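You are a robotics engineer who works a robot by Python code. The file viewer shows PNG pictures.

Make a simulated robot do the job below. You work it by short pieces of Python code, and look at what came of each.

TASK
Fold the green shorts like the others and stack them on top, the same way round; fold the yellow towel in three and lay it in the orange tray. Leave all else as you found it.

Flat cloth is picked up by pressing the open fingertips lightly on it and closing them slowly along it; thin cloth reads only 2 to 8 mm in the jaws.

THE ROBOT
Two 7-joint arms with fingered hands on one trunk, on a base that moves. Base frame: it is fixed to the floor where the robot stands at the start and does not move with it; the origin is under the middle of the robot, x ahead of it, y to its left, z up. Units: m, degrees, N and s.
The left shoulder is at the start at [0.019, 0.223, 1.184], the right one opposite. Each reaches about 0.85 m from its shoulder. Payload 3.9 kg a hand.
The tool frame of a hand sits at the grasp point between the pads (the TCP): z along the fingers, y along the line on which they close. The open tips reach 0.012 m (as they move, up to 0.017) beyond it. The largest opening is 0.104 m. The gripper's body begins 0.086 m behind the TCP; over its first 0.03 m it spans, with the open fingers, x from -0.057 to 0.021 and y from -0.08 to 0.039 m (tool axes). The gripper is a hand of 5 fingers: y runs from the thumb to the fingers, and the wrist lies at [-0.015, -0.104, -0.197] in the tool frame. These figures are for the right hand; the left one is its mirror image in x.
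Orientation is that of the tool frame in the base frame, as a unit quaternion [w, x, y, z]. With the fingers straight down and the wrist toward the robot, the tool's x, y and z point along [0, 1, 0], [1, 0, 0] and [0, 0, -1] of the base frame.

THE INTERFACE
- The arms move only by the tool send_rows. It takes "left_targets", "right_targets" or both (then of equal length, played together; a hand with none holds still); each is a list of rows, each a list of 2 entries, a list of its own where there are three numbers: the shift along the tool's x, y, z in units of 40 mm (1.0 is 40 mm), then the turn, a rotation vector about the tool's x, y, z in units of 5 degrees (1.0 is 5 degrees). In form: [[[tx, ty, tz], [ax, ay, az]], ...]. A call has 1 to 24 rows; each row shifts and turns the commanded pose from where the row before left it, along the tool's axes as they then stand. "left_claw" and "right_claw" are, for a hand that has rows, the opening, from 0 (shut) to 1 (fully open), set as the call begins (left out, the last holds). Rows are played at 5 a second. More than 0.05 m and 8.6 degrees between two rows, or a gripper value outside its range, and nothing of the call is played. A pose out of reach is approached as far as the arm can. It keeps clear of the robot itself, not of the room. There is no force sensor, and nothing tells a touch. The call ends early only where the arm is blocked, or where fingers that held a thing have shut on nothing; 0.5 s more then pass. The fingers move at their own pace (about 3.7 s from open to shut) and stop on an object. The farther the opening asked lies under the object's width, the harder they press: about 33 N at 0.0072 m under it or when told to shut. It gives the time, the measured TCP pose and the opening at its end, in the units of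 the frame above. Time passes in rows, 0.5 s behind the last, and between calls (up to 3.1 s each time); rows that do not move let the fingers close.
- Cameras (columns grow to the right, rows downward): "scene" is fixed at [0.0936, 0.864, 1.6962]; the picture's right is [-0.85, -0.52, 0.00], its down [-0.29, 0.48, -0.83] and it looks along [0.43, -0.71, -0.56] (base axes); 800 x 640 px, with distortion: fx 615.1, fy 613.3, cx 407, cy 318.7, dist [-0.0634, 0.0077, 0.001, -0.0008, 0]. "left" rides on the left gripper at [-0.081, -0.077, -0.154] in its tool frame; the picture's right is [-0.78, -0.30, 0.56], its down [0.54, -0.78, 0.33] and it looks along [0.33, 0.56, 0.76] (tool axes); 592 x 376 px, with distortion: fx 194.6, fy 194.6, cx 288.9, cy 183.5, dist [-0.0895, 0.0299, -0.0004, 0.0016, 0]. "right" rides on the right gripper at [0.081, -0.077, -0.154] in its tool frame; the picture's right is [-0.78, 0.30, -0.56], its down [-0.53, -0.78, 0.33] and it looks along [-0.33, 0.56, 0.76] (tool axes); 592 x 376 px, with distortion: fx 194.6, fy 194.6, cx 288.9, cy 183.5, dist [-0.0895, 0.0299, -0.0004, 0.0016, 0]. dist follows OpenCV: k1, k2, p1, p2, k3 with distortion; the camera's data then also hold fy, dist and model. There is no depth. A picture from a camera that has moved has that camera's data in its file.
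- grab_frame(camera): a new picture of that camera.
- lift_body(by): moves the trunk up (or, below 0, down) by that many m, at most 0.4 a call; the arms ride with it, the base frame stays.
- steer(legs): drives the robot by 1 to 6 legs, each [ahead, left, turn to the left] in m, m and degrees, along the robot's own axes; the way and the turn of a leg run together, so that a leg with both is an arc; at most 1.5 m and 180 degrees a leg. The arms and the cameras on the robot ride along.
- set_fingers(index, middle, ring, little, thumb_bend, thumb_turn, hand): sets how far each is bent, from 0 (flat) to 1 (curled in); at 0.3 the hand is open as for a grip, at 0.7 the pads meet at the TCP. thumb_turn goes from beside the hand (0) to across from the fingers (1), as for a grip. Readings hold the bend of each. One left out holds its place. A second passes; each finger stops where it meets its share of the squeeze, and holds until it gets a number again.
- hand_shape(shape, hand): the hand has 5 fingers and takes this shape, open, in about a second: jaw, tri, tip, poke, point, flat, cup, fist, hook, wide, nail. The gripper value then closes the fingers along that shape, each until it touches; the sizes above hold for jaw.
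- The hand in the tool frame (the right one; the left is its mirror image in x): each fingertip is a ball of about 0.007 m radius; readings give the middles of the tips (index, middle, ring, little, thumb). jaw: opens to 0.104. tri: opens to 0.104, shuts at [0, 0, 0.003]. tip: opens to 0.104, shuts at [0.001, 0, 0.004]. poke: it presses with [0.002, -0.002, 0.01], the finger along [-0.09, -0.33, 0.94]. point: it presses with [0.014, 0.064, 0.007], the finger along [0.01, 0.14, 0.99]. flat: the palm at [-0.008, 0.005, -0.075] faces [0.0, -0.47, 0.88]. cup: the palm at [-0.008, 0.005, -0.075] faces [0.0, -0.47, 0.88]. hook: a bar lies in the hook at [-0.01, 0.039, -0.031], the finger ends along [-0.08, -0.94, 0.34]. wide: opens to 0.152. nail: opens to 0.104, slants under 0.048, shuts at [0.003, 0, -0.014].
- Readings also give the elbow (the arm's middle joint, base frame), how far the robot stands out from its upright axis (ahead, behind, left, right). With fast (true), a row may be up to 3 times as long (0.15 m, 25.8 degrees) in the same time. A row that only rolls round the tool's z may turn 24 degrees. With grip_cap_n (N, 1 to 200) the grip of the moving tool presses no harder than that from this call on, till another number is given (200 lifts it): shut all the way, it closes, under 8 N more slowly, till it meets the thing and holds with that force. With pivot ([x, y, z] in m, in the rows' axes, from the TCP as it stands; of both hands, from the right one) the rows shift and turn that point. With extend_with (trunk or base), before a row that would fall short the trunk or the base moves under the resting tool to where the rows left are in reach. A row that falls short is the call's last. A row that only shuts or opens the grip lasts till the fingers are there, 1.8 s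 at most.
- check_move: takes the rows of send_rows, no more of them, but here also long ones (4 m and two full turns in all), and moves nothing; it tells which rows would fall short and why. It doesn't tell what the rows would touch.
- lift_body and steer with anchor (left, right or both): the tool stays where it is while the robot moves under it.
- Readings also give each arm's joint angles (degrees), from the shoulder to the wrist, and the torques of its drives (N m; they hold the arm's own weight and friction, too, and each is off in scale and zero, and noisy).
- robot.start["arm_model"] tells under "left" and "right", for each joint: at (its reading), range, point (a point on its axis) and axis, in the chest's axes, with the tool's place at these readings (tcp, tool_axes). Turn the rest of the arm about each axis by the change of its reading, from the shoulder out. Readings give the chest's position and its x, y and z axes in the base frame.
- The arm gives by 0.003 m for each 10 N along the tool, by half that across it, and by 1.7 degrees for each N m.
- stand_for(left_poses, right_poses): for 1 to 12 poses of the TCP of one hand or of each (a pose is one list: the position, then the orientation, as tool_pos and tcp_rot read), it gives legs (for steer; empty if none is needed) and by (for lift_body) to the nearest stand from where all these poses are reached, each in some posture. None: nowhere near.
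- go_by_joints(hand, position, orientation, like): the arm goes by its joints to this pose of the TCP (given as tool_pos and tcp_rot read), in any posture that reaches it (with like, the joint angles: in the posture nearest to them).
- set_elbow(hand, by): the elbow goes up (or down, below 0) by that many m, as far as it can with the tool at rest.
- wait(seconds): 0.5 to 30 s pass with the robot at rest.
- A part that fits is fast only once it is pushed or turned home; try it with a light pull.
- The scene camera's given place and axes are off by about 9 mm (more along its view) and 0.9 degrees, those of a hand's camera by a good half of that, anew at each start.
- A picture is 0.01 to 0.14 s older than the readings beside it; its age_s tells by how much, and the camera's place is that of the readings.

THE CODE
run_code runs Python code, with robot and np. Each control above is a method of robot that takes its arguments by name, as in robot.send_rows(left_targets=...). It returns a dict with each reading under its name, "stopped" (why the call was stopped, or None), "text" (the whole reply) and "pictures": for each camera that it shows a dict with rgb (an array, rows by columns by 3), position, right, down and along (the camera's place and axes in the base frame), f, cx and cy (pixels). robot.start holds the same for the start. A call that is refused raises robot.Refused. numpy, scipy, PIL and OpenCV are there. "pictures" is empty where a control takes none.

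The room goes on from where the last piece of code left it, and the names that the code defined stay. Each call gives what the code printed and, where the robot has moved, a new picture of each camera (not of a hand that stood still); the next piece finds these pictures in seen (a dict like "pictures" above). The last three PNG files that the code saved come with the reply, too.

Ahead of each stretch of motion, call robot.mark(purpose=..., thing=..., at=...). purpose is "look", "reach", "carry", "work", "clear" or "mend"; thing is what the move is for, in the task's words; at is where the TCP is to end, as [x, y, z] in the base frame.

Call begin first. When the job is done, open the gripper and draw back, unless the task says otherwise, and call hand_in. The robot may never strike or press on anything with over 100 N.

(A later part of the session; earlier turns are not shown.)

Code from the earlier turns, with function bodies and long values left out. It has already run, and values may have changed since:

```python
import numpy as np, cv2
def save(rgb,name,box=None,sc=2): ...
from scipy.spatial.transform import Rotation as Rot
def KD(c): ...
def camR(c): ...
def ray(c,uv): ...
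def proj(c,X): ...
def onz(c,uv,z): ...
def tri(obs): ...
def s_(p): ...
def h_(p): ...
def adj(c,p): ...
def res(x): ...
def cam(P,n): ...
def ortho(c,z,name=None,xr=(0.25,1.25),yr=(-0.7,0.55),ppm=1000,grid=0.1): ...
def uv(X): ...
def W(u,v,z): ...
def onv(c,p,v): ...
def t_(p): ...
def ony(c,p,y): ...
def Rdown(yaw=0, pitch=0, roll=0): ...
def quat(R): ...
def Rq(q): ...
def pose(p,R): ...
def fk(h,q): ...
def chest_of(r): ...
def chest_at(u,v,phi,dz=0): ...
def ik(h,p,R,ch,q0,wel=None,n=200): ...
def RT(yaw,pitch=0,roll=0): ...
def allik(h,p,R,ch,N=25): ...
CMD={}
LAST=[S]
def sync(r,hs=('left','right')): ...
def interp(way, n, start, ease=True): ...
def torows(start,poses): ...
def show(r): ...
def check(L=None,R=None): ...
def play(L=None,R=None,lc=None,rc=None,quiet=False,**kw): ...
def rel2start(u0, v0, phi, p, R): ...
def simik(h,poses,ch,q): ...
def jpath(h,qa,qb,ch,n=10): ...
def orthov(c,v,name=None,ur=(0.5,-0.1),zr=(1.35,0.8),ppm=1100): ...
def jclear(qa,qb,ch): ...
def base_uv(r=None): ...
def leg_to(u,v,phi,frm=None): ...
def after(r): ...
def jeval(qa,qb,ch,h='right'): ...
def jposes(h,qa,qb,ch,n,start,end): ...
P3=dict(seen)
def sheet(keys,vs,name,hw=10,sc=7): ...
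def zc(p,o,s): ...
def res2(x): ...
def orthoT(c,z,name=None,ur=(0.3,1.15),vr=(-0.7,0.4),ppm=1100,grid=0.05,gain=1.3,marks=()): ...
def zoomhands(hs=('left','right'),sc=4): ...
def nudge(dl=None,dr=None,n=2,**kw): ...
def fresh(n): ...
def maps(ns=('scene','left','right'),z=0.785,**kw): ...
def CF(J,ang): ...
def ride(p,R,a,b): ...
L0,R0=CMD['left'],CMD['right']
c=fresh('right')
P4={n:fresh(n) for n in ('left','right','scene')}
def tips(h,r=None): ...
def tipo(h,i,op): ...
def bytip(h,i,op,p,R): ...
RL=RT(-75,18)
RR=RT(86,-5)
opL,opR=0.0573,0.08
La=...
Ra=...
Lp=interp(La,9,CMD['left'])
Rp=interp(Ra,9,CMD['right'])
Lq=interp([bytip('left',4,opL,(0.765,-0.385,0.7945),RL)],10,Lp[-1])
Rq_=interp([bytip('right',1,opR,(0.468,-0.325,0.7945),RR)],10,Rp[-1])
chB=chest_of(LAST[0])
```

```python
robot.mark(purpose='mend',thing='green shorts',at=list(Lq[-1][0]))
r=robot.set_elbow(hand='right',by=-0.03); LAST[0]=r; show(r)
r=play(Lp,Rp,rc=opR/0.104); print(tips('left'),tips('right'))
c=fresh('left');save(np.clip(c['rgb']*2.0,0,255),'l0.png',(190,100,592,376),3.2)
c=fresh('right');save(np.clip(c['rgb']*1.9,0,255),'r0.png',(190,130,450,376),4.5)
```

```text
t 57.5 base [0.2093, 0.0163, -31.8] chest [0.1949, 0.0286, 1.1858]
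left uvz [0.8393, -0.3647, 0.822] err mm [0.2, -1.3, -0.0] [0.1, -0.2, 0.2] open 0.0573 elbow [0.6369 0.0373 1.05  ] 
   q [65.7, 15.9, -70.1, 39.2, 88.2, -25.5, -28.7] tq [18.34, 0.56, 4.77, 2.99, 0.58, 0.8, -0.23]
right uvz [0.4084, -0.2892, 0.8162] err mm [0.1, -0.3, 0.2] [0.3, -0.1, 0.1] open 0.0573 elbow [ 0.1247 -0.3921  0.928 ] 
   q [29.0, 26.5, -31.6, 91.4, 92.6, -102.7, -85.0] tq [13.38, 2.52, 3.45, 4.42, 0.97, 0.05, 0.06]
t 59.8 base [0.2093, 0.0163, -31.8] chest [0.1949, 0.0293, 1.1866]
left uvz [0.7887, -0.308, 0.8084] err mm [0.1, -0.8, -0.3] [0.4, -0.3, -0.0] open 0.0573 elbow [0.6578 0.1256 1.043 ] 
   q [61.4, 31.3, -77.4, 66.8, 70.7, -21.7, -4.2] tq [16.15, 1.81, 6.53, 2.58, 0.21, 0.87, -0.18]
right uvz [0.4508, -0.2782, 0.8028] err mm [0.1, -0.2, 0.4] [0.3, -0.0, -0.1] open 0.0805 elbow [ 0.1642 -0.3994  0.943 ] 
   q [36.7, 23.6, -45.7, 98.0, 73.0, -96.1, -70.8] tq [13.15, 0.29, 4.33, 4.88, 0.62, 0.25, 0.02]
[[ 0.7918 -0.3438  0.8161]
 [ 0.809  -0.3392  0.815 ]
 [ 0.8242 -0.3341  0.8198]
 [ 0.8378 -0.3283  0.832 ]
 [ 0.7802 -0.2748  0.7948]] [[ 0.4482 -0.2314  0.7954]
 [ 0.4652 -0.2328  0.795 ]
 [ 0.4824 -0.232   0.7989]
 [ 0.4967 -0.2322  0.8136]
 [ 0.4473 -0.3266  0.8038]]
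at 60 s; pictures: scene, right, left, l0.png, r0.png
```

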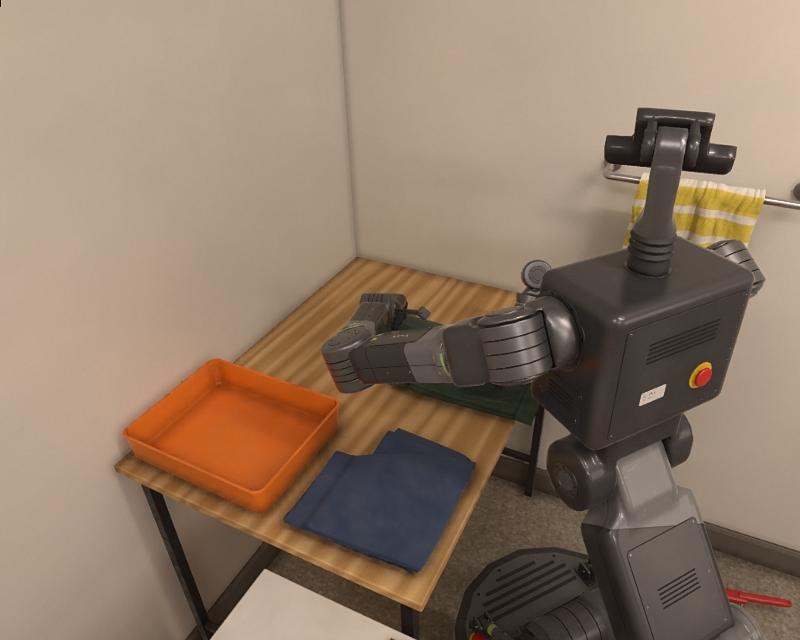

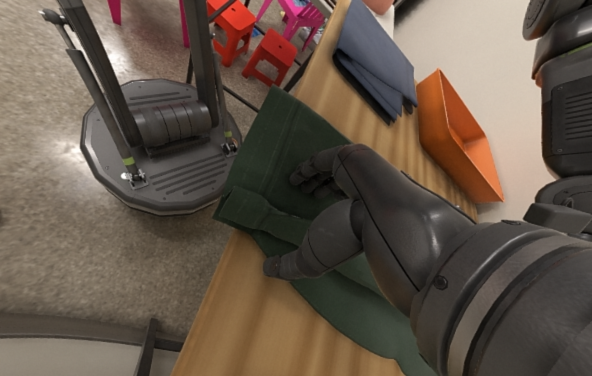

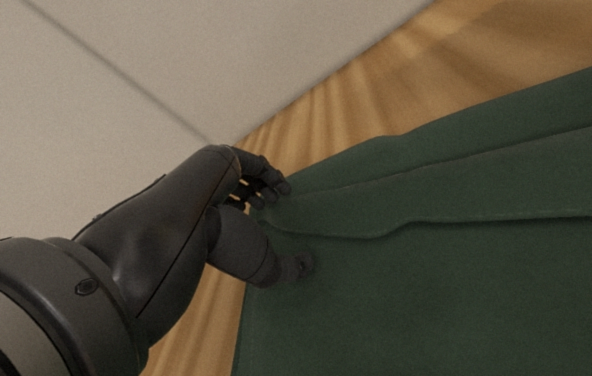

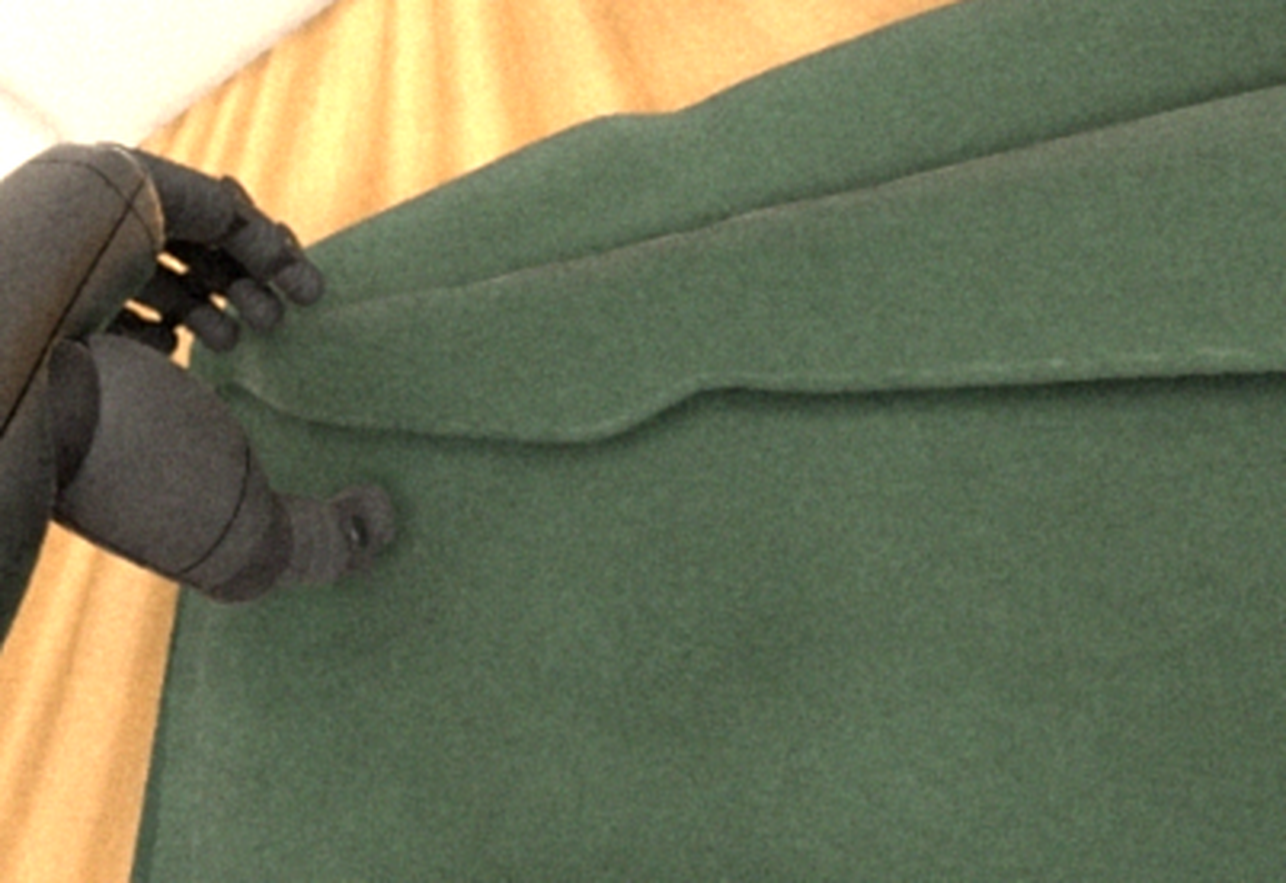

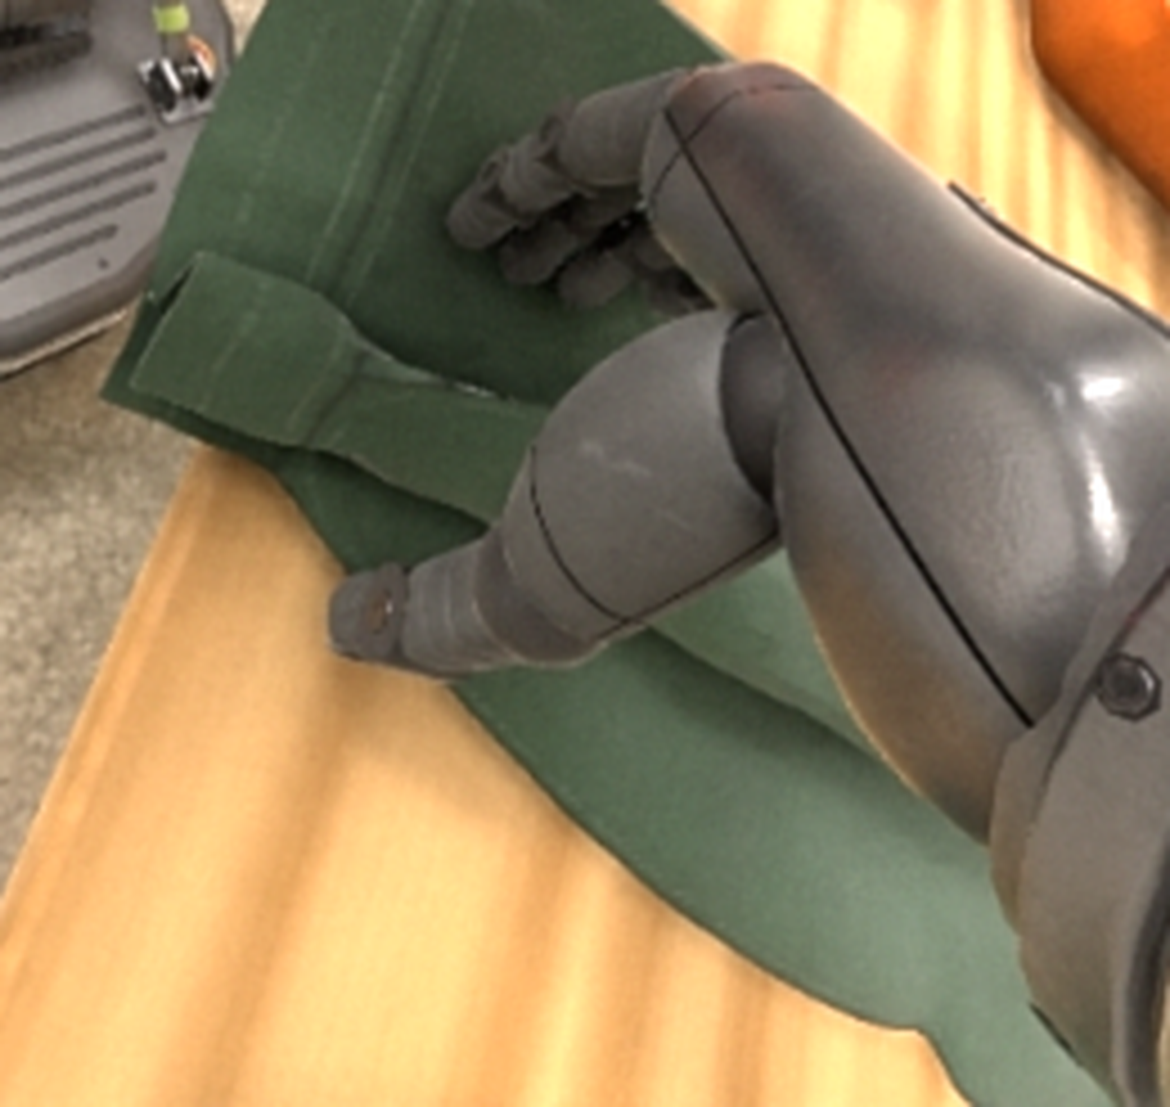

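```python
if check(Lq,Rq_): r=play(Lq,Rq_)
print(tips('left'),tips('right'))
def hv():
    c=fresh('left');save(np.clip(c['rgb']*2.0,0,255),'l0.png',(190,100,592,376),3.2)
    c=fresh('right');save(np.clip(c['rgb']*1.9,0,255),'r0.png',(140,100,450,376),3.8)
hv()
```

```text
every row is in reach
t 62.4 base [0.2093, 0.0163, -31.8] chest [0.1946, 0.0285, 1.1866]
left uvz [0.7736, -0.4183, 0.8088] err mm [0.1, -1.1, 0.1] [0.4, -0.2, -0.0] open 0.0602 elbow [0.6161 0.0034 1.045 ] 
   q [65.2, 8.9, -74.1, 38.9, 80.3, -22.8, -19.3] tq [19.06, -0.81, 4.29, 2.93, 0.27, 0.96, -0.22]
right uvz [0.4541, -0.3714, 0.8025] err mm [0.4, -0.3, 0.1] [0.3, -0.1, -0.1] open 0.0808 elbow [ 0.1632 -0.4265  0.968 ] 
   q [41.7, 27.6, -42.2, 85.4, 77.5, -98.4, -84.0] tq [15.62, 2.26, 4.6, 4.27, 0.58, 0.0, 0.03]
[[ 0.7767 -0.4541  0.8165]
 [ 0.7939 -0.4495  0.8154]
 [ 0.8091 -0.4444  0.8202]
 [ 0.8228 -0.4386  0.8323]
 [ 0.7647 -0.3852  0.7939]] [[ 0.4515 -0.3245  0.795 ]
 [ 0.4685 -0.3259  0.7947]
 [ 0.4857 -0.3251  0.7987]
 [ 0.5    -0.3253  0.8134]
 [ 0.4506 -0.4197  0.8035]]
at 62 s; pictures: scene, right, left, l0.png, r0.png
```

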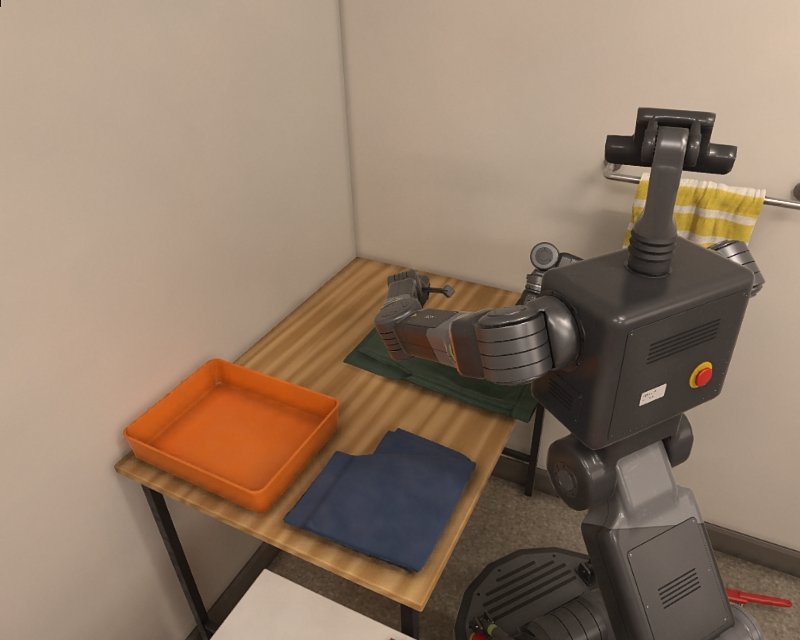

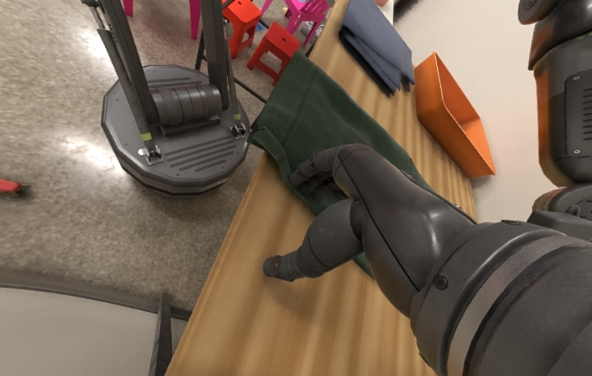

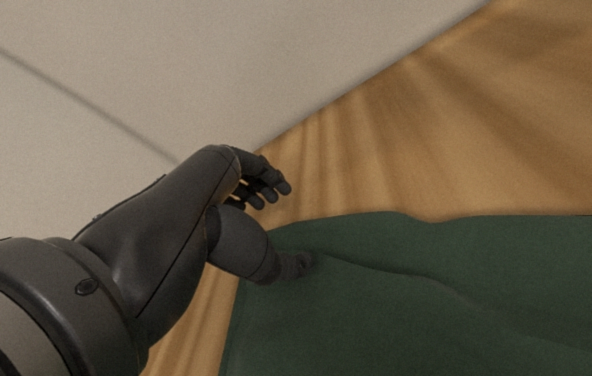

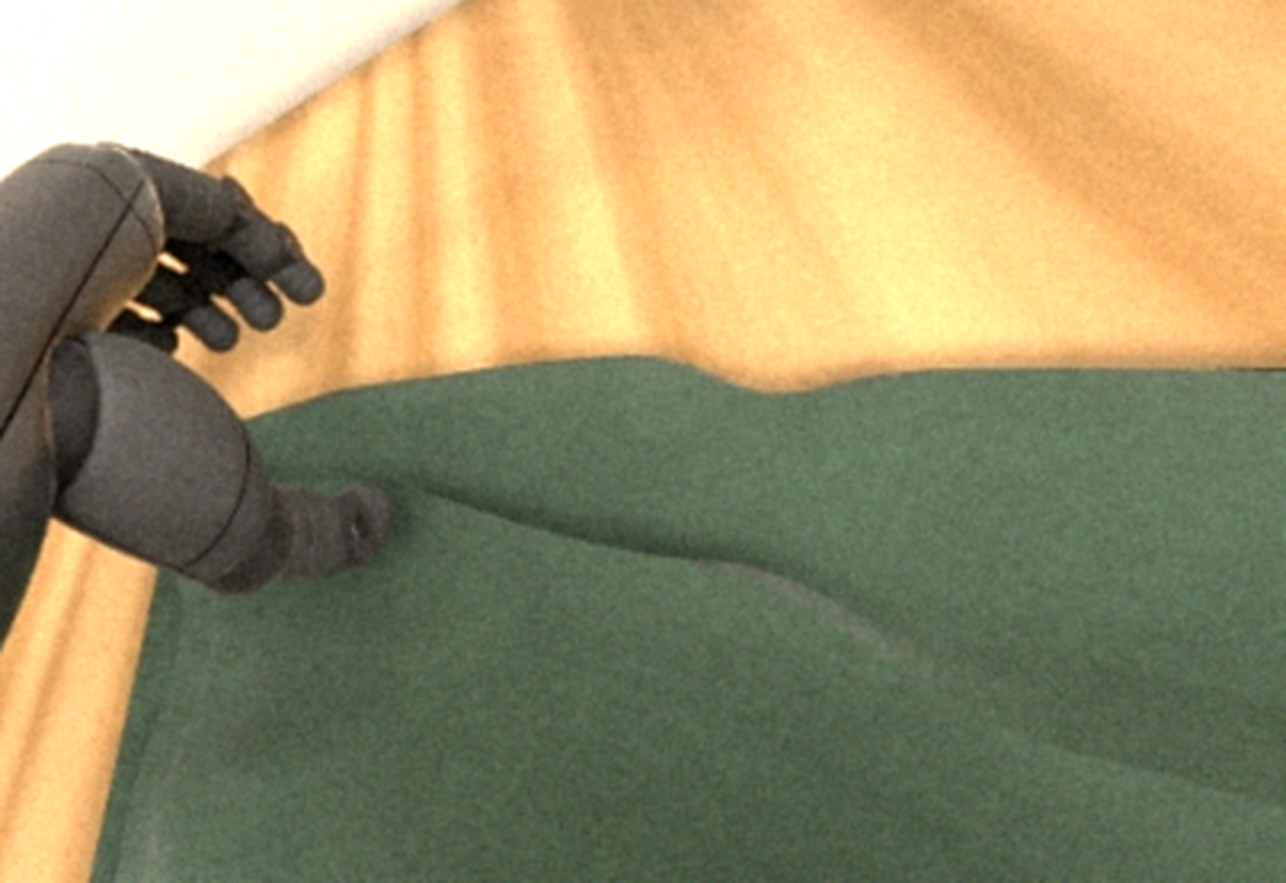

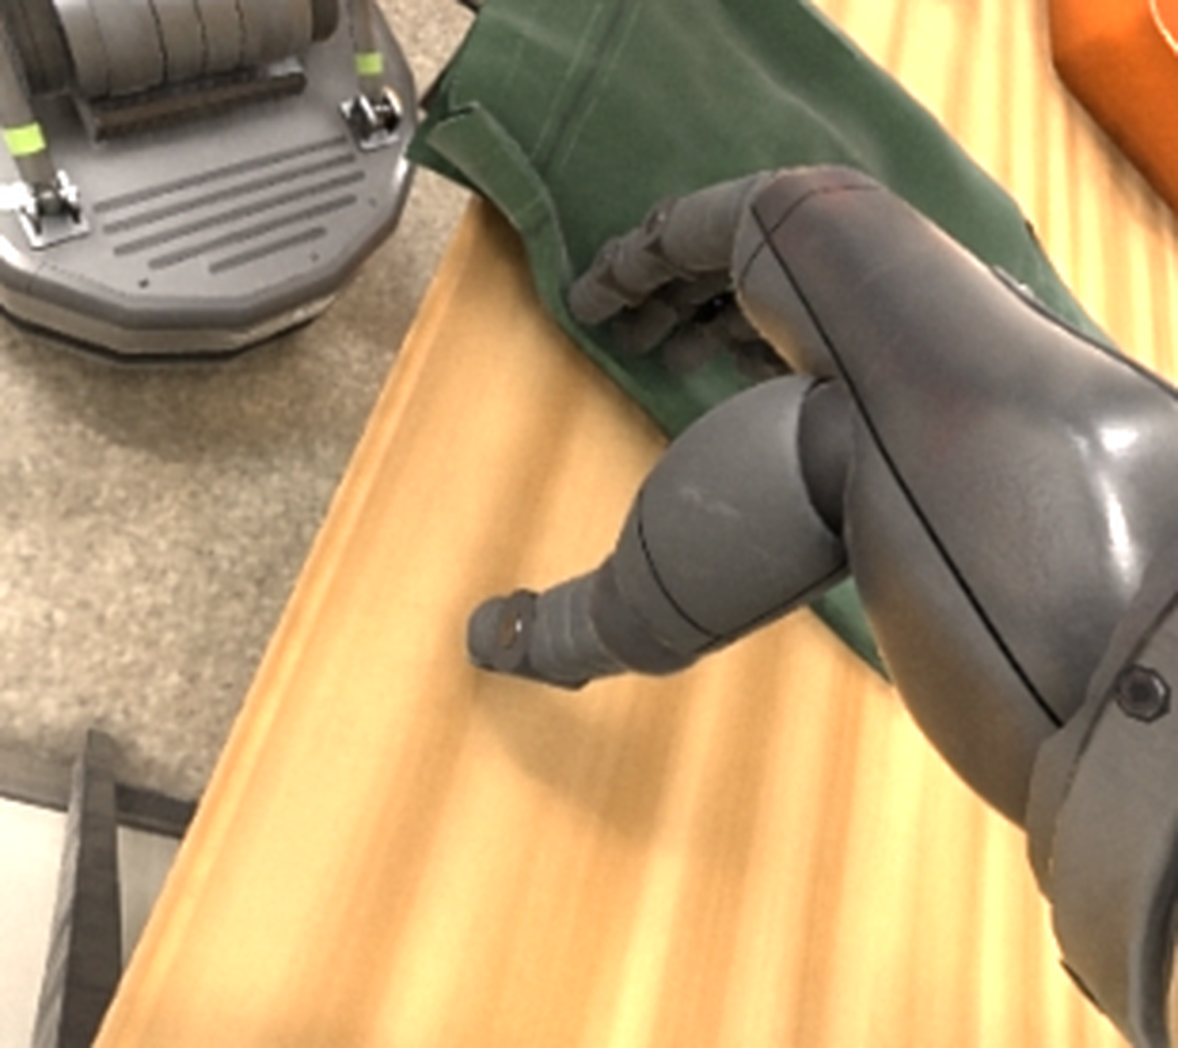

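```python
Ra=[bytip('right',1,opR,(0.462,-0.315,0.812),RR),bytip('right',1,opR,(0.43,-0.262,0.815),RR),bytip('right',1,opR,(0.415,-0.258,0.797),RR)]
Rp=interp(Ra,7,CMD['right']); Rp+=interp([bytip('right',1,opR,(0.413,-0.335,0.7945),RR)],8,Rp[-1])
Lp=interp([(CMD['left'][0]+W(0,0.005,0.04),CMD['left'][1]),(W(0.72,-0.22,0.96),RT(-55,15))],15,CMD['left'])
simik('right',Rp,chB,LAST[0]['right_joint angles'])
if check(Lp,Rp): r=play(Lp,Rp)
c=fresh('right');save(np.clip(c['rgb']*1.9,0,255),'r0.png',(140,100,450,376),3.8)
maps(('left','scene'),z=0.787,ur=(0.33,0.95),vr=(-0.5,0.05),ppm=1800,gain=1.9)
```

```text
right 0 [ 42.  28. -42.  88.  78. -99. -82.] 0.0 0.0 elbow [ 0.1616 -0.4276  0.9681] wrist [ 0.4595 -0.4534  1.0174]
right 3 [ 37.  30. -42. 100.  78. -99. -74.] 0.0 0.0 elbow [ 0.1405 -0.423   0.9577] wrist [ 0.4352 -0.4131  1.0276]
right 6 [ 32.  32. -42. 105.  76. -96. -72.] 0.0 0.0 elbow [ 0.1143 -0.4168  0.9476] wrist [ 0.4097 -0.3917  1.0106]
right 9 [ 33.  34. -41. 102.  78. -97. -76.] 0.0 0.0 elbow [ 0.1111 -0.4242  0.9546] wrist [ 0.409  -0.4186  1.0097]
right 12 [ 35.  35. -40.  97.  80. -98. -82.] 0.0 0.0 elbow [ 0.1091 -0.4327  0.9632] wrist [ 0.4081 -0.4527  1.0086]
right 14 [ 36.  36. -39.  95.  80. -98. -84.] 0.0 0.0 elbow [ 0.1092 -0.4363  0.9673] wrist [ 0.4077 -0.4687  1.0081]
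every row is in reach
t 65.9 base [0.2093, 0.0163, -31.8] chest [0.1943, 0.0295, 1.1858]
left uvz [0.7194, -0.2206, 0.9595] err mm [-0.5, -0.6, -0.5] [-0.0, -0.1, -0.1] open 0.0573 elbow [0.6745 0.2133 1.091 ] 
   q [66.1, 48.4, -69.7, 114.0, 35.5, -61.2, 52.5] tq [14.05, 2.48, 7.25, 1.91, -0.34, 0.57, -0.28]
right uvz [0.3987, -0.3812, 0.8023] err mm [-0.1, -0.2, -0.1] [0.3, -0.1, -0.1] open 0.0805 elbow [ 0.1076 -0.4375  0.968 ] 
   q [35.8, 36.0, -39.3, 94.7, 80.6, -98.1, -83.9] tq [14.38, 4.04, 4.72, 3.93, 0.68, -0.05, -0.01]
at 66 s; pictures: scene, right, left, r0.png, m_left.png, m_scene.png
```

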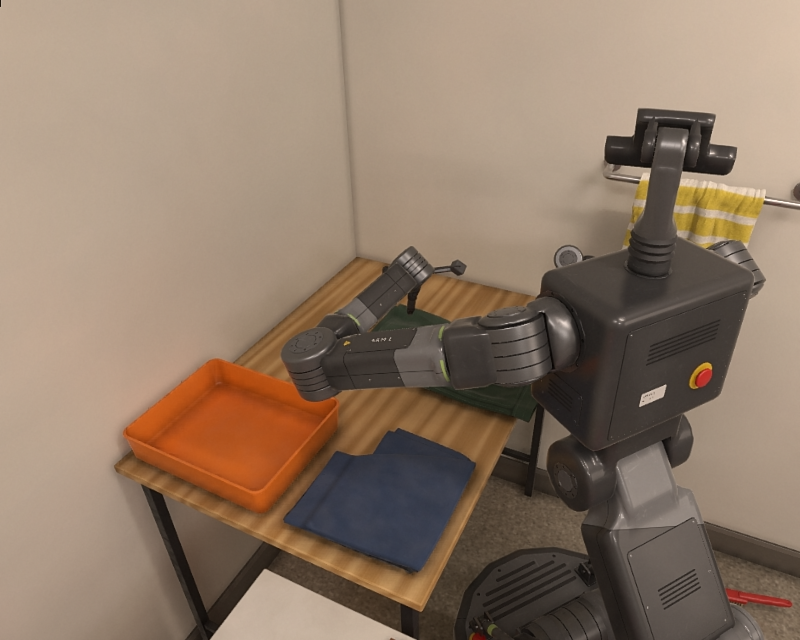

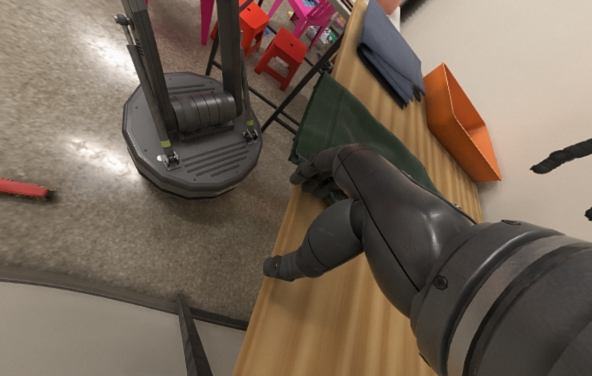

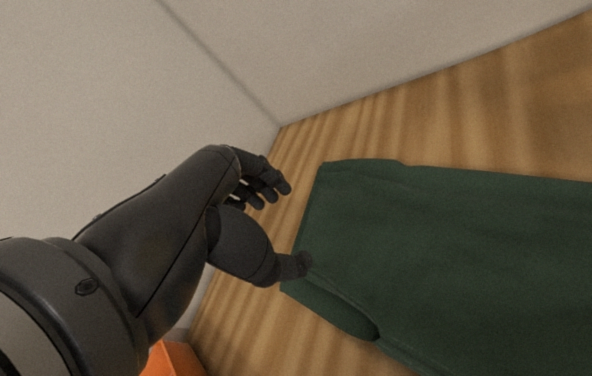

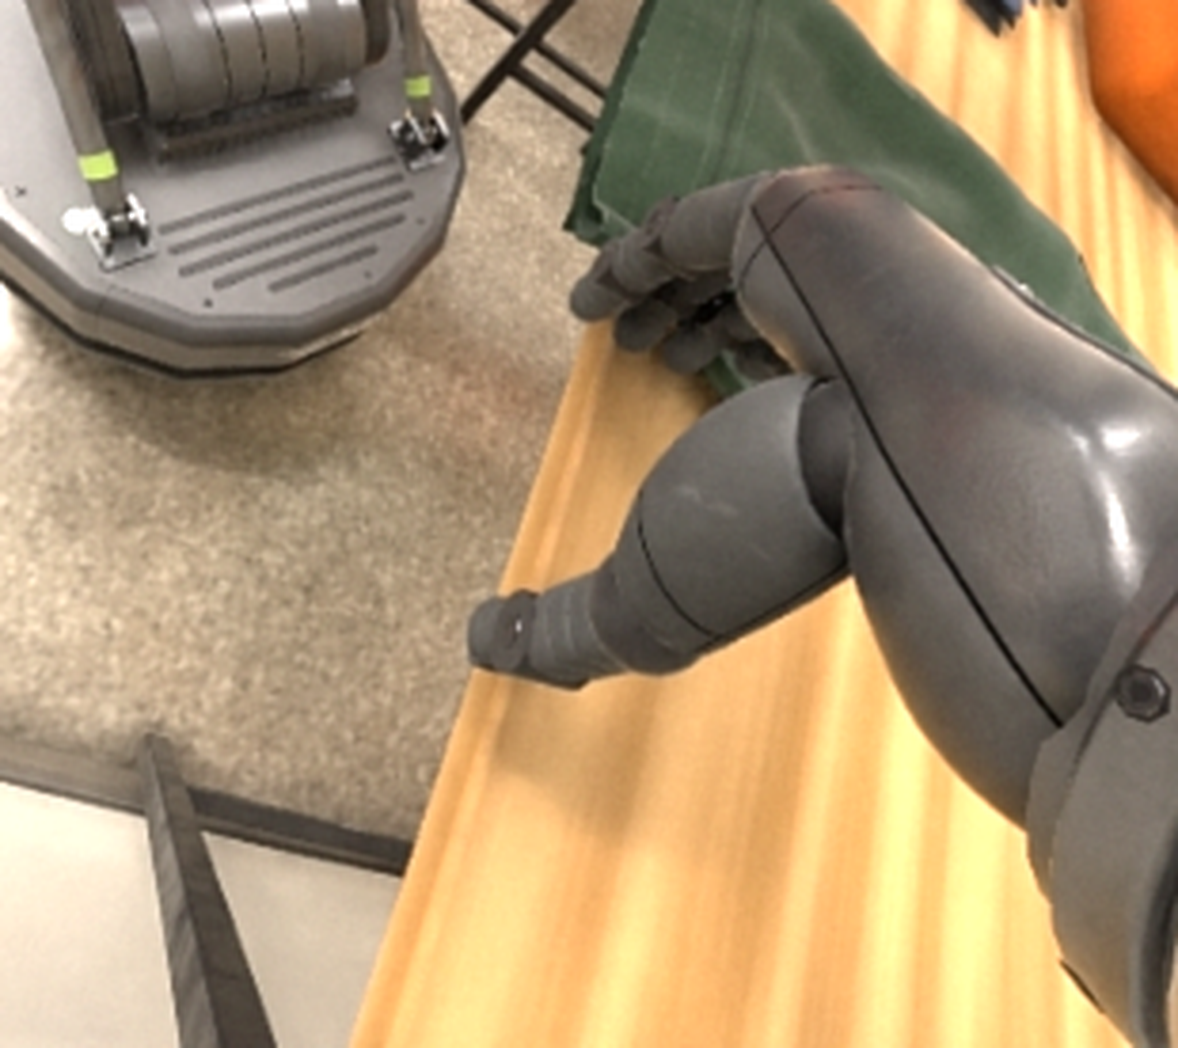

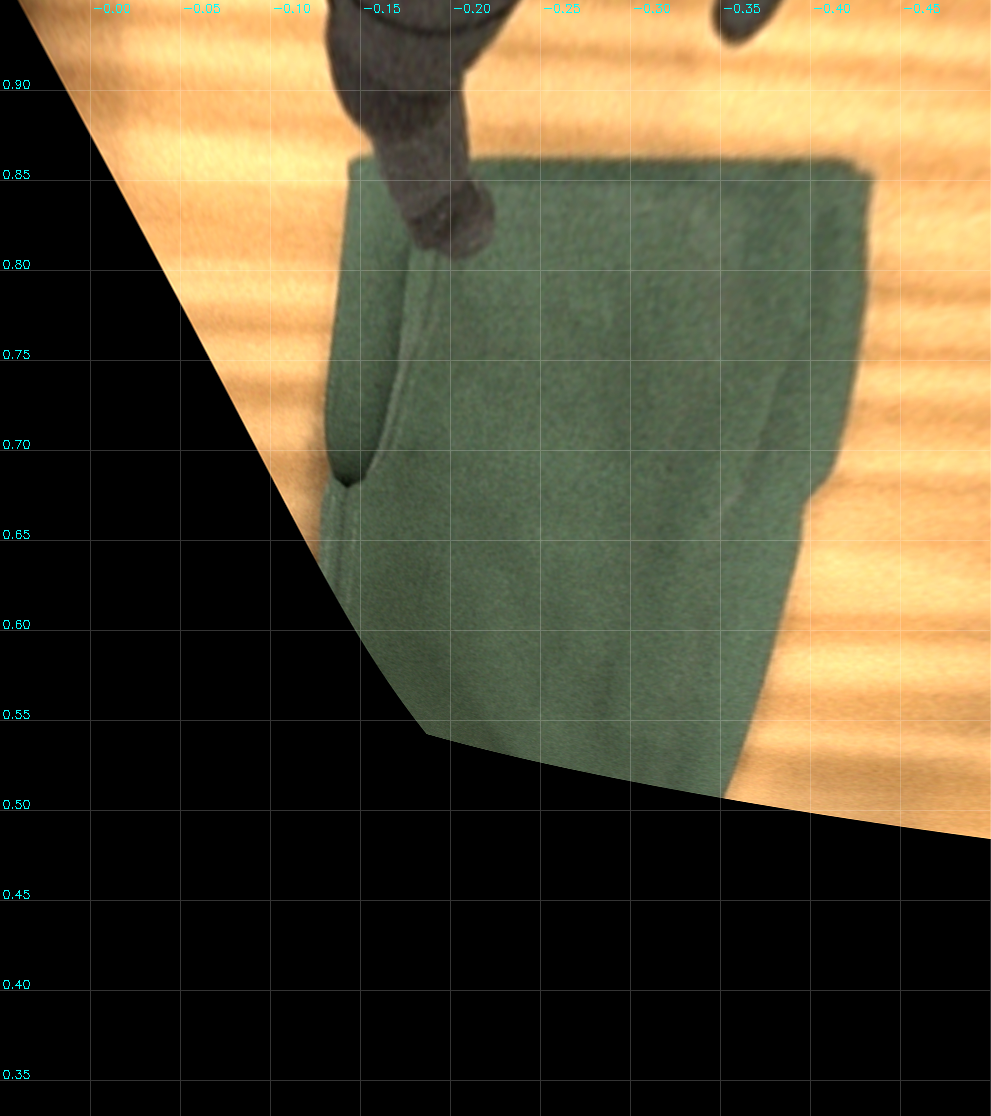

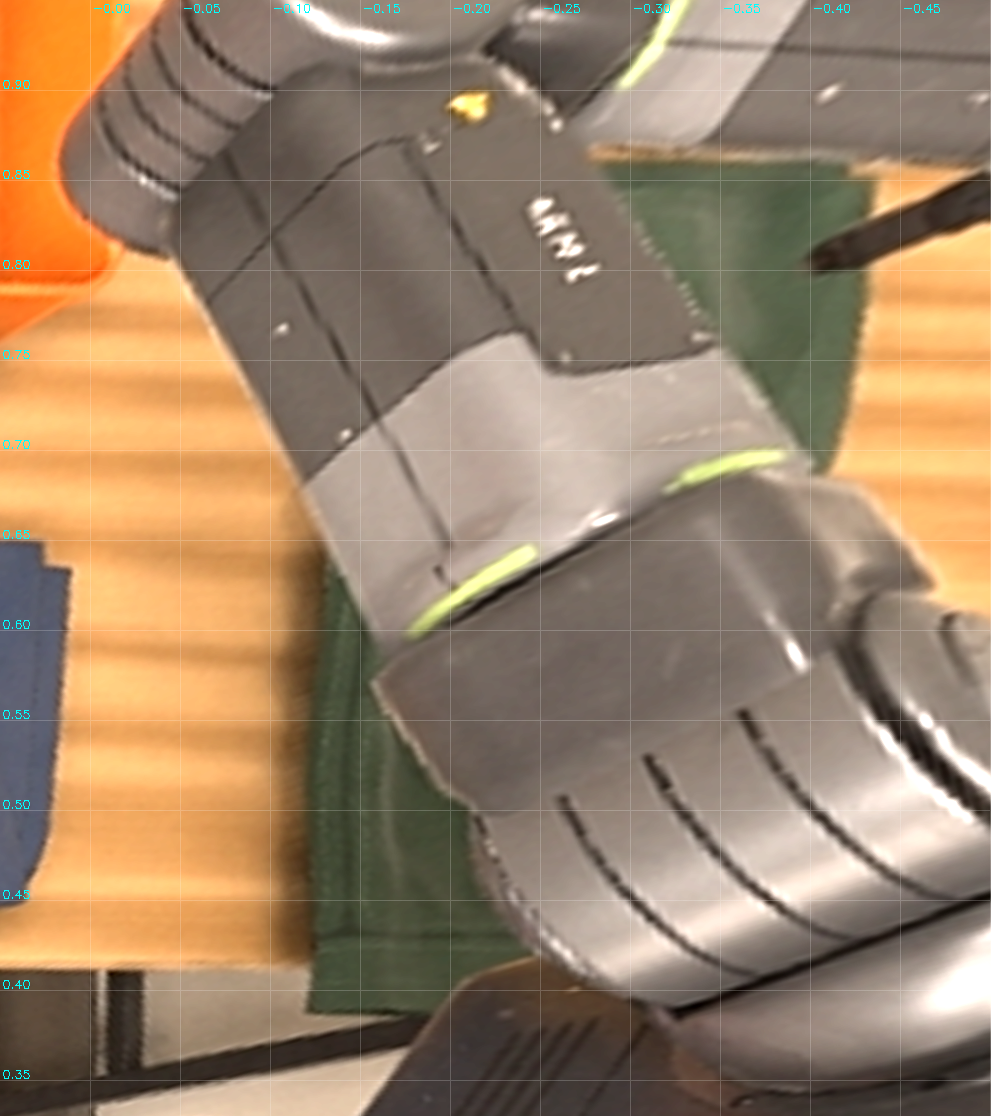

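```python
ortho(P4['right'],0.0,'f1.png',xr=(-1.0,0.6),yr=(-0.9,1.1),ppm=550)
def RH(h,pitch,toe=15,yaw=0):
    s=1 if h=='right' else -1
    return RT(yaw,pitch)@Rot.from_euler('y',s*toe,degrees=True).as_matrix()
print(uv(RH('right',60)[:,2]),uv(RH('left',60)[:,2]))
SC=(-0.05,-0.06,-8); chC=chest_at(*SC)
def camuv(h,p,R): return uv(p+R@np.array([0.081 if h=='right' else -0.081,-0.077,-0.154]))
for h,v,q in (('right',-0.292,[0,10,0,70,0,-10,0]),('left',-0.14,[10,5,-40,70,0,-10,0])):
    for u,z,th in ((0.40,0.786,62),(0.40,0.93,45),(0.36,1.1,25),(0.5,0.98,15),(0.64,0.82,10)):
        for q0 in ([q] if u!=0.40 or z>0.8 else [q,np.array(q)+[0,0,0,0,90,0,-90],np.array(q)+[0,0,0,0,-90,0,90]]):
            qq,e,ea,P=ik(h,W(u,v,z),RH(h,th),chC,q0); print(h,u,z,th,np.round(qq),round(e,1),'el',uv(P[3]),'wr',uv(P[5]),'cam',camuv(h,W(u,v,z),RH(h,th)))
        q=qq
```

```text
[ 0.8365  0.2588 -0.483 ] [ 0.8365 -0.2588 -0.483 ]
right 0.4 0.786 62 [ -6.  20. -16.  89.   5.  25.  19.] 0.0 el [-0.1005 -0.3869  0.8755] wr [ 0.1861 -0.3576  0.7814] cam [ 0.214  -0.2536  0.7977]
right 0.4 0.786 62 [  -7.   -6.   14.   89.  116.  -40. -114.] 0.0 el [-0.0857 -0.2485  0.859 ] wr [ 0.1861 -0.3576  0.7814] cam [ 0.214  -0.2536  0.7977]
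right 0.4 0.786 62 [ -7.  -4.  12.  89. -61.  38.  65.] 0.0 el [-0.0895 -0.258   0.8585] wr [ 0.1861 -0.3576  0.7814] cam [ 0.214  -0.2536  0.7977]
right 0.4 0.93 45 [   2.  -20.   22.  124. -136.   60.  135.] 0.0 el [-0.0253 -0.1823  0.8742] wr [ 0.1941 -0.3575  0.9881] cam [ 0.2255 -0.2536  0.9956]
right 0.36 1.1 25 [  36.  -13.   18.  139. -161.  112.  169.] 8.9 el [ 0.1428 -0.2413  0.9304] wr [ 0.1835 -0.3637  1.2047] cam [ 0.2185 -0.2536  1.2213]
right 0.5 0.98 15 [  36.   -6.   11.  103. -161.   89.  169.] 4.7 el [ 0.1423 -0.2798  0.9266] wr [ 0.3505 -0.3739  1.1257] cam [ 0.3817 -0.2536  1.124 ]
right 0.64 0.82 10 [  53.   -3.    7.   41. -161.   49.  164.] 0.0 el [ 0.2061 -0.3064  0.9947] wr [ 0.5047 -0.3575  0.9857] cam [ 0.5347 -0.2536  0.9738]
left 0.4 0.786 62 [-12. -20. -14.  82.   4.  29. -19.] 0.0 el [-0.0698  0.0527  0.882 ] wr [ 0.1862 -0.0744  0.7814] cam [ 0.214  -0.1784  0.7977]
left 0.4 0.786 62 [  1.   3. -46.  82.  67.  46. -58.] 0.0 el [0.0112 0.1613 0.8565] wr [ 0.1862 -0.0744  0.7814] cam [ 0.214  -0.1784  0.7977]
left 0.4 0.786 62 [   3.    5.  -49.   82. -110.  -48.  121.] 0.0 el [0.021  0.1681 0.8571] wr [ 0.1862 -0.0744  0.7813] cam [ 0.214  -0.1784  0.7977]
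left 0.4 0.93 45 [ 14.   9. -53. 118. -50. -64.  66.] 0.0 el [0.0862 0.1822 0.8684] wr [ 0.1942 -0.0744  0.9881] cam [ 0.2255 -0.1784  0.9956]
left 0.36 1.1 25 [  37.  -17.  -40.  131.  -28. -112.   33.] 0.0 el [0.1761 0.0271 0.9397] wr [ 0.1864 -0.0744  1.225 ] cam [ 0.2185 -0.1784  1.2213]
left 0.5 0.98 15 [ 35. -10. -25. 103. -12. -86.  35.] 0.0 el [0.1807 0.0661 0.9256] wr [ 0.3508 -0.0744  1.1332] cam [ 0.3817 -0.1784  1.124 ]
left 0.64 0.82 10 [ 48.  -9. -19.  49.  -5. -48.  37.] 0.0 el [0.237  0.0671 0.9751] wr [ 0.5047 -0.0744  0.9857] cam [ 0.5347 -0.1784  0.9738]
at 66 s; pictures: f1.png
```

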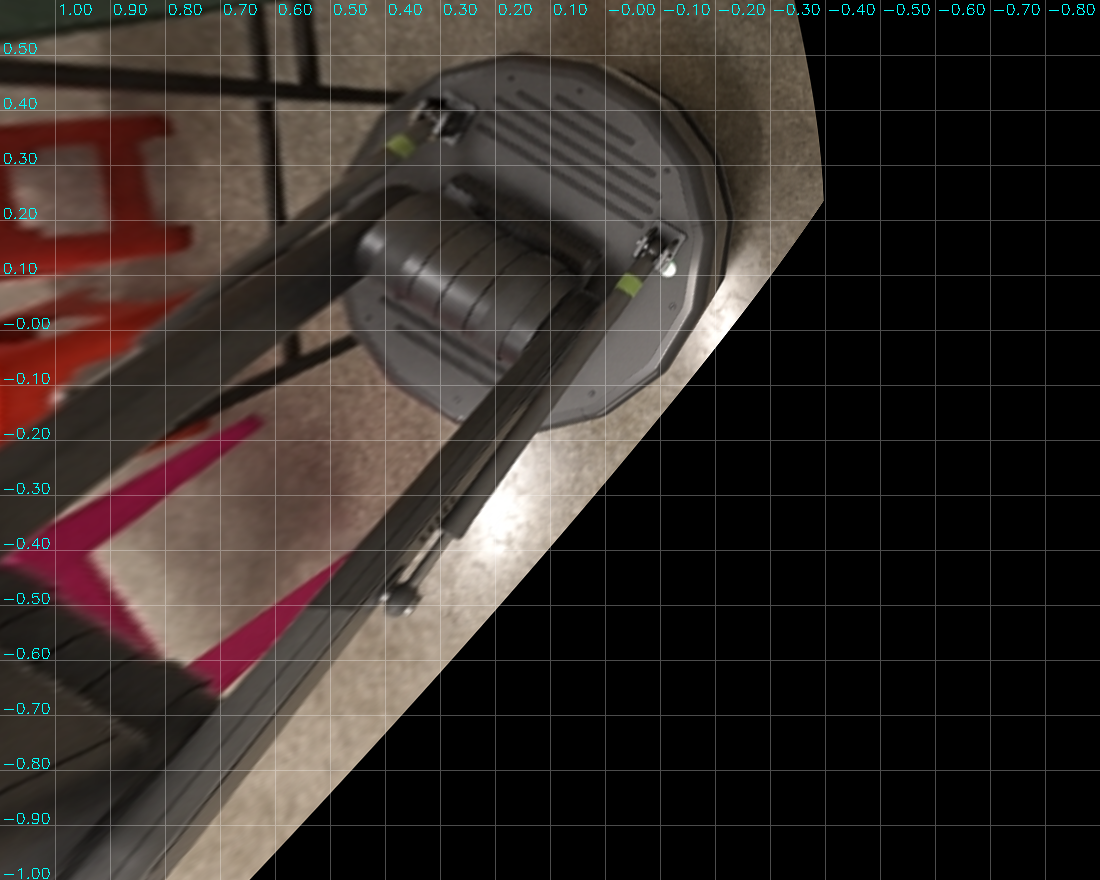

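```python
ortho(cam(P3,'right'),0.0,'f1.png',xr=(-1.0,0.6),yr=(-0.9,1.1),ppm=550)
SC=(-0.15,-0.05,-8); chC=chest_at(*SC); SN=base_uv(); chN=chest_of(LAST[0])
pre={'left':(W(0.33,-0.14,0.92),RH('left',42)),'right':(W(0.33,-0.292,0.92),RH('right',42))}
Lp=interp([ride(*pre['left'],SC,SN)],16,CMD['left'])
Rp=interp([(CMD['right'][0]+W(0.005,0.0,0.04),CMD['right'][1]),ride(*pre['right'],SC,SN)],20,CMD['right']); Lp=interp([ride(*pre['left'],SC,SN)],20,CMD['left'])
print(np.round([np.linalg.norm(a[0]-b[0]) for a,b in zip(Lp,Rp)],2)); print(np.round([np.linalg.norm(camuv('left',*a)-camuv('right',*b)) for a,b in zip(Lp,Rp)],2))
for h,P_,v in (('right',Rp,-0.292),('left',Lp,-0.14)):
    q=simik(h,P_,chN,LAST[0][h+'_joint angles'])
    path=interp([(W(0.35,v,0.786),RH(h,62)),(W(0.40,v,0.786),RH(h,62))],6,pre[h]); path+=interp([(W(0.36,v,0.87),RH(h,55)),(W(0.27,v,1.01),RH(h,40))],9,path[-1])
    print(' grasp+drag'); q=simik(h,path,chC,q)
check(Lp,Rp)
```

```text
[0.38 0.36 0.35 0.34 0.32 0.31 0.3  0.28 0.27 0.25 0.24 0.23 0.21 0.2  0.19 0.18 0.17 0.16 0.16 0.15]
[0.39 0.38 0.37 0.37 0.36 0.35 0.34 0.32 0.31 0.29 0.27 0.24 0.22 0.2  0.17 0.15 0.13 0.11 0.09 0.08]
right 0 [  38.   36.  -39.   96.   82. -100.  -82.] 0.0 0.0 elbow [ 0.1142 -0.4411  0.9748] wrist [ 0.4106 -0.4687  1.0314]
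right 3 [ 36.  38. -32.  98.  86. -95. -75.] 0.0 0.0 elbow [ 0.0998 -0.4419  0.9747] wrist [ 0.3896 -0.491   1.0486]
right 6 [ 28.  40. -23. 100.  88. -84. -68.] 0.0 0.0 elbow [ 0.0699 -0.431   0.9633] wrist [ 0.3514 -0.5105  1.0426]
right 9 [ 19.  39. -13. 104.  86. -69. -57.] 0.0 0.0 elbow [ 0.0406 -0.4073  0.9445] wrist [ 0.3131 -0.5095  1.0289]
right 12 [ 10.  34.  -6. 110.  77. -55. -44.] 0.0 0.0 elbow [ 0.0244 -0.3699  0.9191] wrist [ 0.2882 -0.4867  1.0119]
right 15 [  4.  24.  -0. 115.  60. -46. -28.] 0.0 0.0 elbow [ 0.0343 -0.3179  0.8886] wrist [ 0.2828 -0.4525  0.998 ]
right 18 [  2.  12.   3. 117.  43. -44. -17.] 0.0 0.0 elbow [ 0.0686 -0.2577  0.8651] wrist [ 0.2914 -0.4206  0.9902]
right 19 [  2.   8.   4. 118.  38. -43. -15.] 0.0 0.0 elbow [ 0.0812 -0.24    0.8612] wrist [ 0.2956 -0.412   0.9888]
 grasp+drag
right 0 [ -0.   9.   1. 114.  43. -33. -21.] 0.0 0.0 elbow [-0.1597 -0.3263  0.8605] wrist [ 0.1271 -0.3576  0.9532]
right 3 [  8.  31. -35.  83.  44.  28.  -6.] 0.0 0.0 elbow [-0.1355 -0.4367  0.9008] wrist [ 0.1352 -0.3576  0.7901]
right 6 [ 15.  29. -36.  78.  43.  24.  -4.] 0.0 0.0 elbow [-0.1006 -0.4302  0.9024] wrist [ 0.1773 -0.3576  0.8056]
right 9 [  1.  23. -12. 106.  41.  -9.  -9.] 0.0 0.0 elbow [-0.1609 -0.3976  0.8806] wrist [ 0.1376 -0.3576  0.9139]
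right 12 [ -0.  18.   0. 130.  31. -43.   4.] 0.0 0.0 elbow [-0.1673 -0.377   0.873 ] wrist [ 0.0902 -0.3576  1.0317]
right 14 [  3.  20.   3. 138.  31. -58.  11.] 0.0 0.0 elbow [-0.148  -0.39    0.8778] wrist [ 0.07   -0.3576  1.0859]
left 0 [ 65.  48. -70. 114.  33. -62.  54.] 0.0 0.0 elbow [0.6752 0.2104 1.0861] wrist [ 0.6383 -0.0885  1.1196]
left 3 [ 62.  45. -70. 117.  24. -64.  61.] 0.0 0.0 elbow [0.6708 0.1999 1.0691] wrist [ 0.6118 -0.0952  1.1041]
left 6 [ 58.  41. -70. 119.  12. -68.  69.] 0.0 0.0 elbow [0.6624 0.1832 1.0452] wrist [ 0.5779 -0.1053  1.0834]
left 9 [ 54.  35. -72. 119.  -1. -72.  75.] 0.0 0.0 elbow [0.6484 0.1613 1.0172] wrist [ 0.5401 -0.1186  1.0593]
left 12 [ 50.  29. -74. 118. -13. -76.  81.] 0.0 0.0 elbow [0.6296 0.1375 0.9905] wrist [ 0.5026 -0.1341  1.0343]
left 15 [ 47.  24. -76. 115. -24. -79.  85.] 0.0 0.0 elbow [0.6094 0.1156 0.9692] wrist [ 0.4696 -0.1499  1.0115]
left 18 [ 44.  19. -78. 112. -31. -82.  89.] 0.0 0.0 elbow [0.5918 0.0984 0.9549] wrist [ 0.4441 -0.1634  0.9934]
left 19 [ 44.  18. -79. 111. -33. -82.  90.] 0.0 0.0 elbow [0.5871 0.0939 0.9516] wrist [ 0.4376 -0.1671  0.9888]
 grasp+drag
left 0 [ 42.  19. -81. 108. -40. -79.  95.] 0.0 0.0 elbow [0.1182 0.2284 0.9457] wrist [ 0.1272 -0.0744  0.9531]
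left 3 [ 37.  13. -92.  77. -67. -77. 123.] 0.0 0.0 elbow [0.0945 0.196  0.9206] wrist [ 0.1353 -0.0744  0.79  ]
left 6 [ 41.  13. -90.  74. -64. -72. 124.] 0.0 0.0 elbow [0.1119 0.1921 0.9339] wrist [ 0.1774 -0.0744  0.8055]
left 9 [ 43.  19. -86. 101. -49. -78. 103.] 0.0 0.0 elbow [0.1225 0.2262 0.9491] wrist [ 0.1376 -0.0744  0.9138]
left 12 [ 47.  18. -80. 121. -33. -92.  85.] 0.0 0.0 elbow [0.1372 0.2166 0.9615] wrist [ 0.0902 -0.0744  1.0316]
left 14 [  49.   14.  -76.  128.  -26. -101.   78.] 0.0 0.0 elbow [0.147  0.1941 0.9684] wrist [ 0.07   -0.0744  1.0858]
every row is in reach
at 66 s; pictures: scene, f1.png
```

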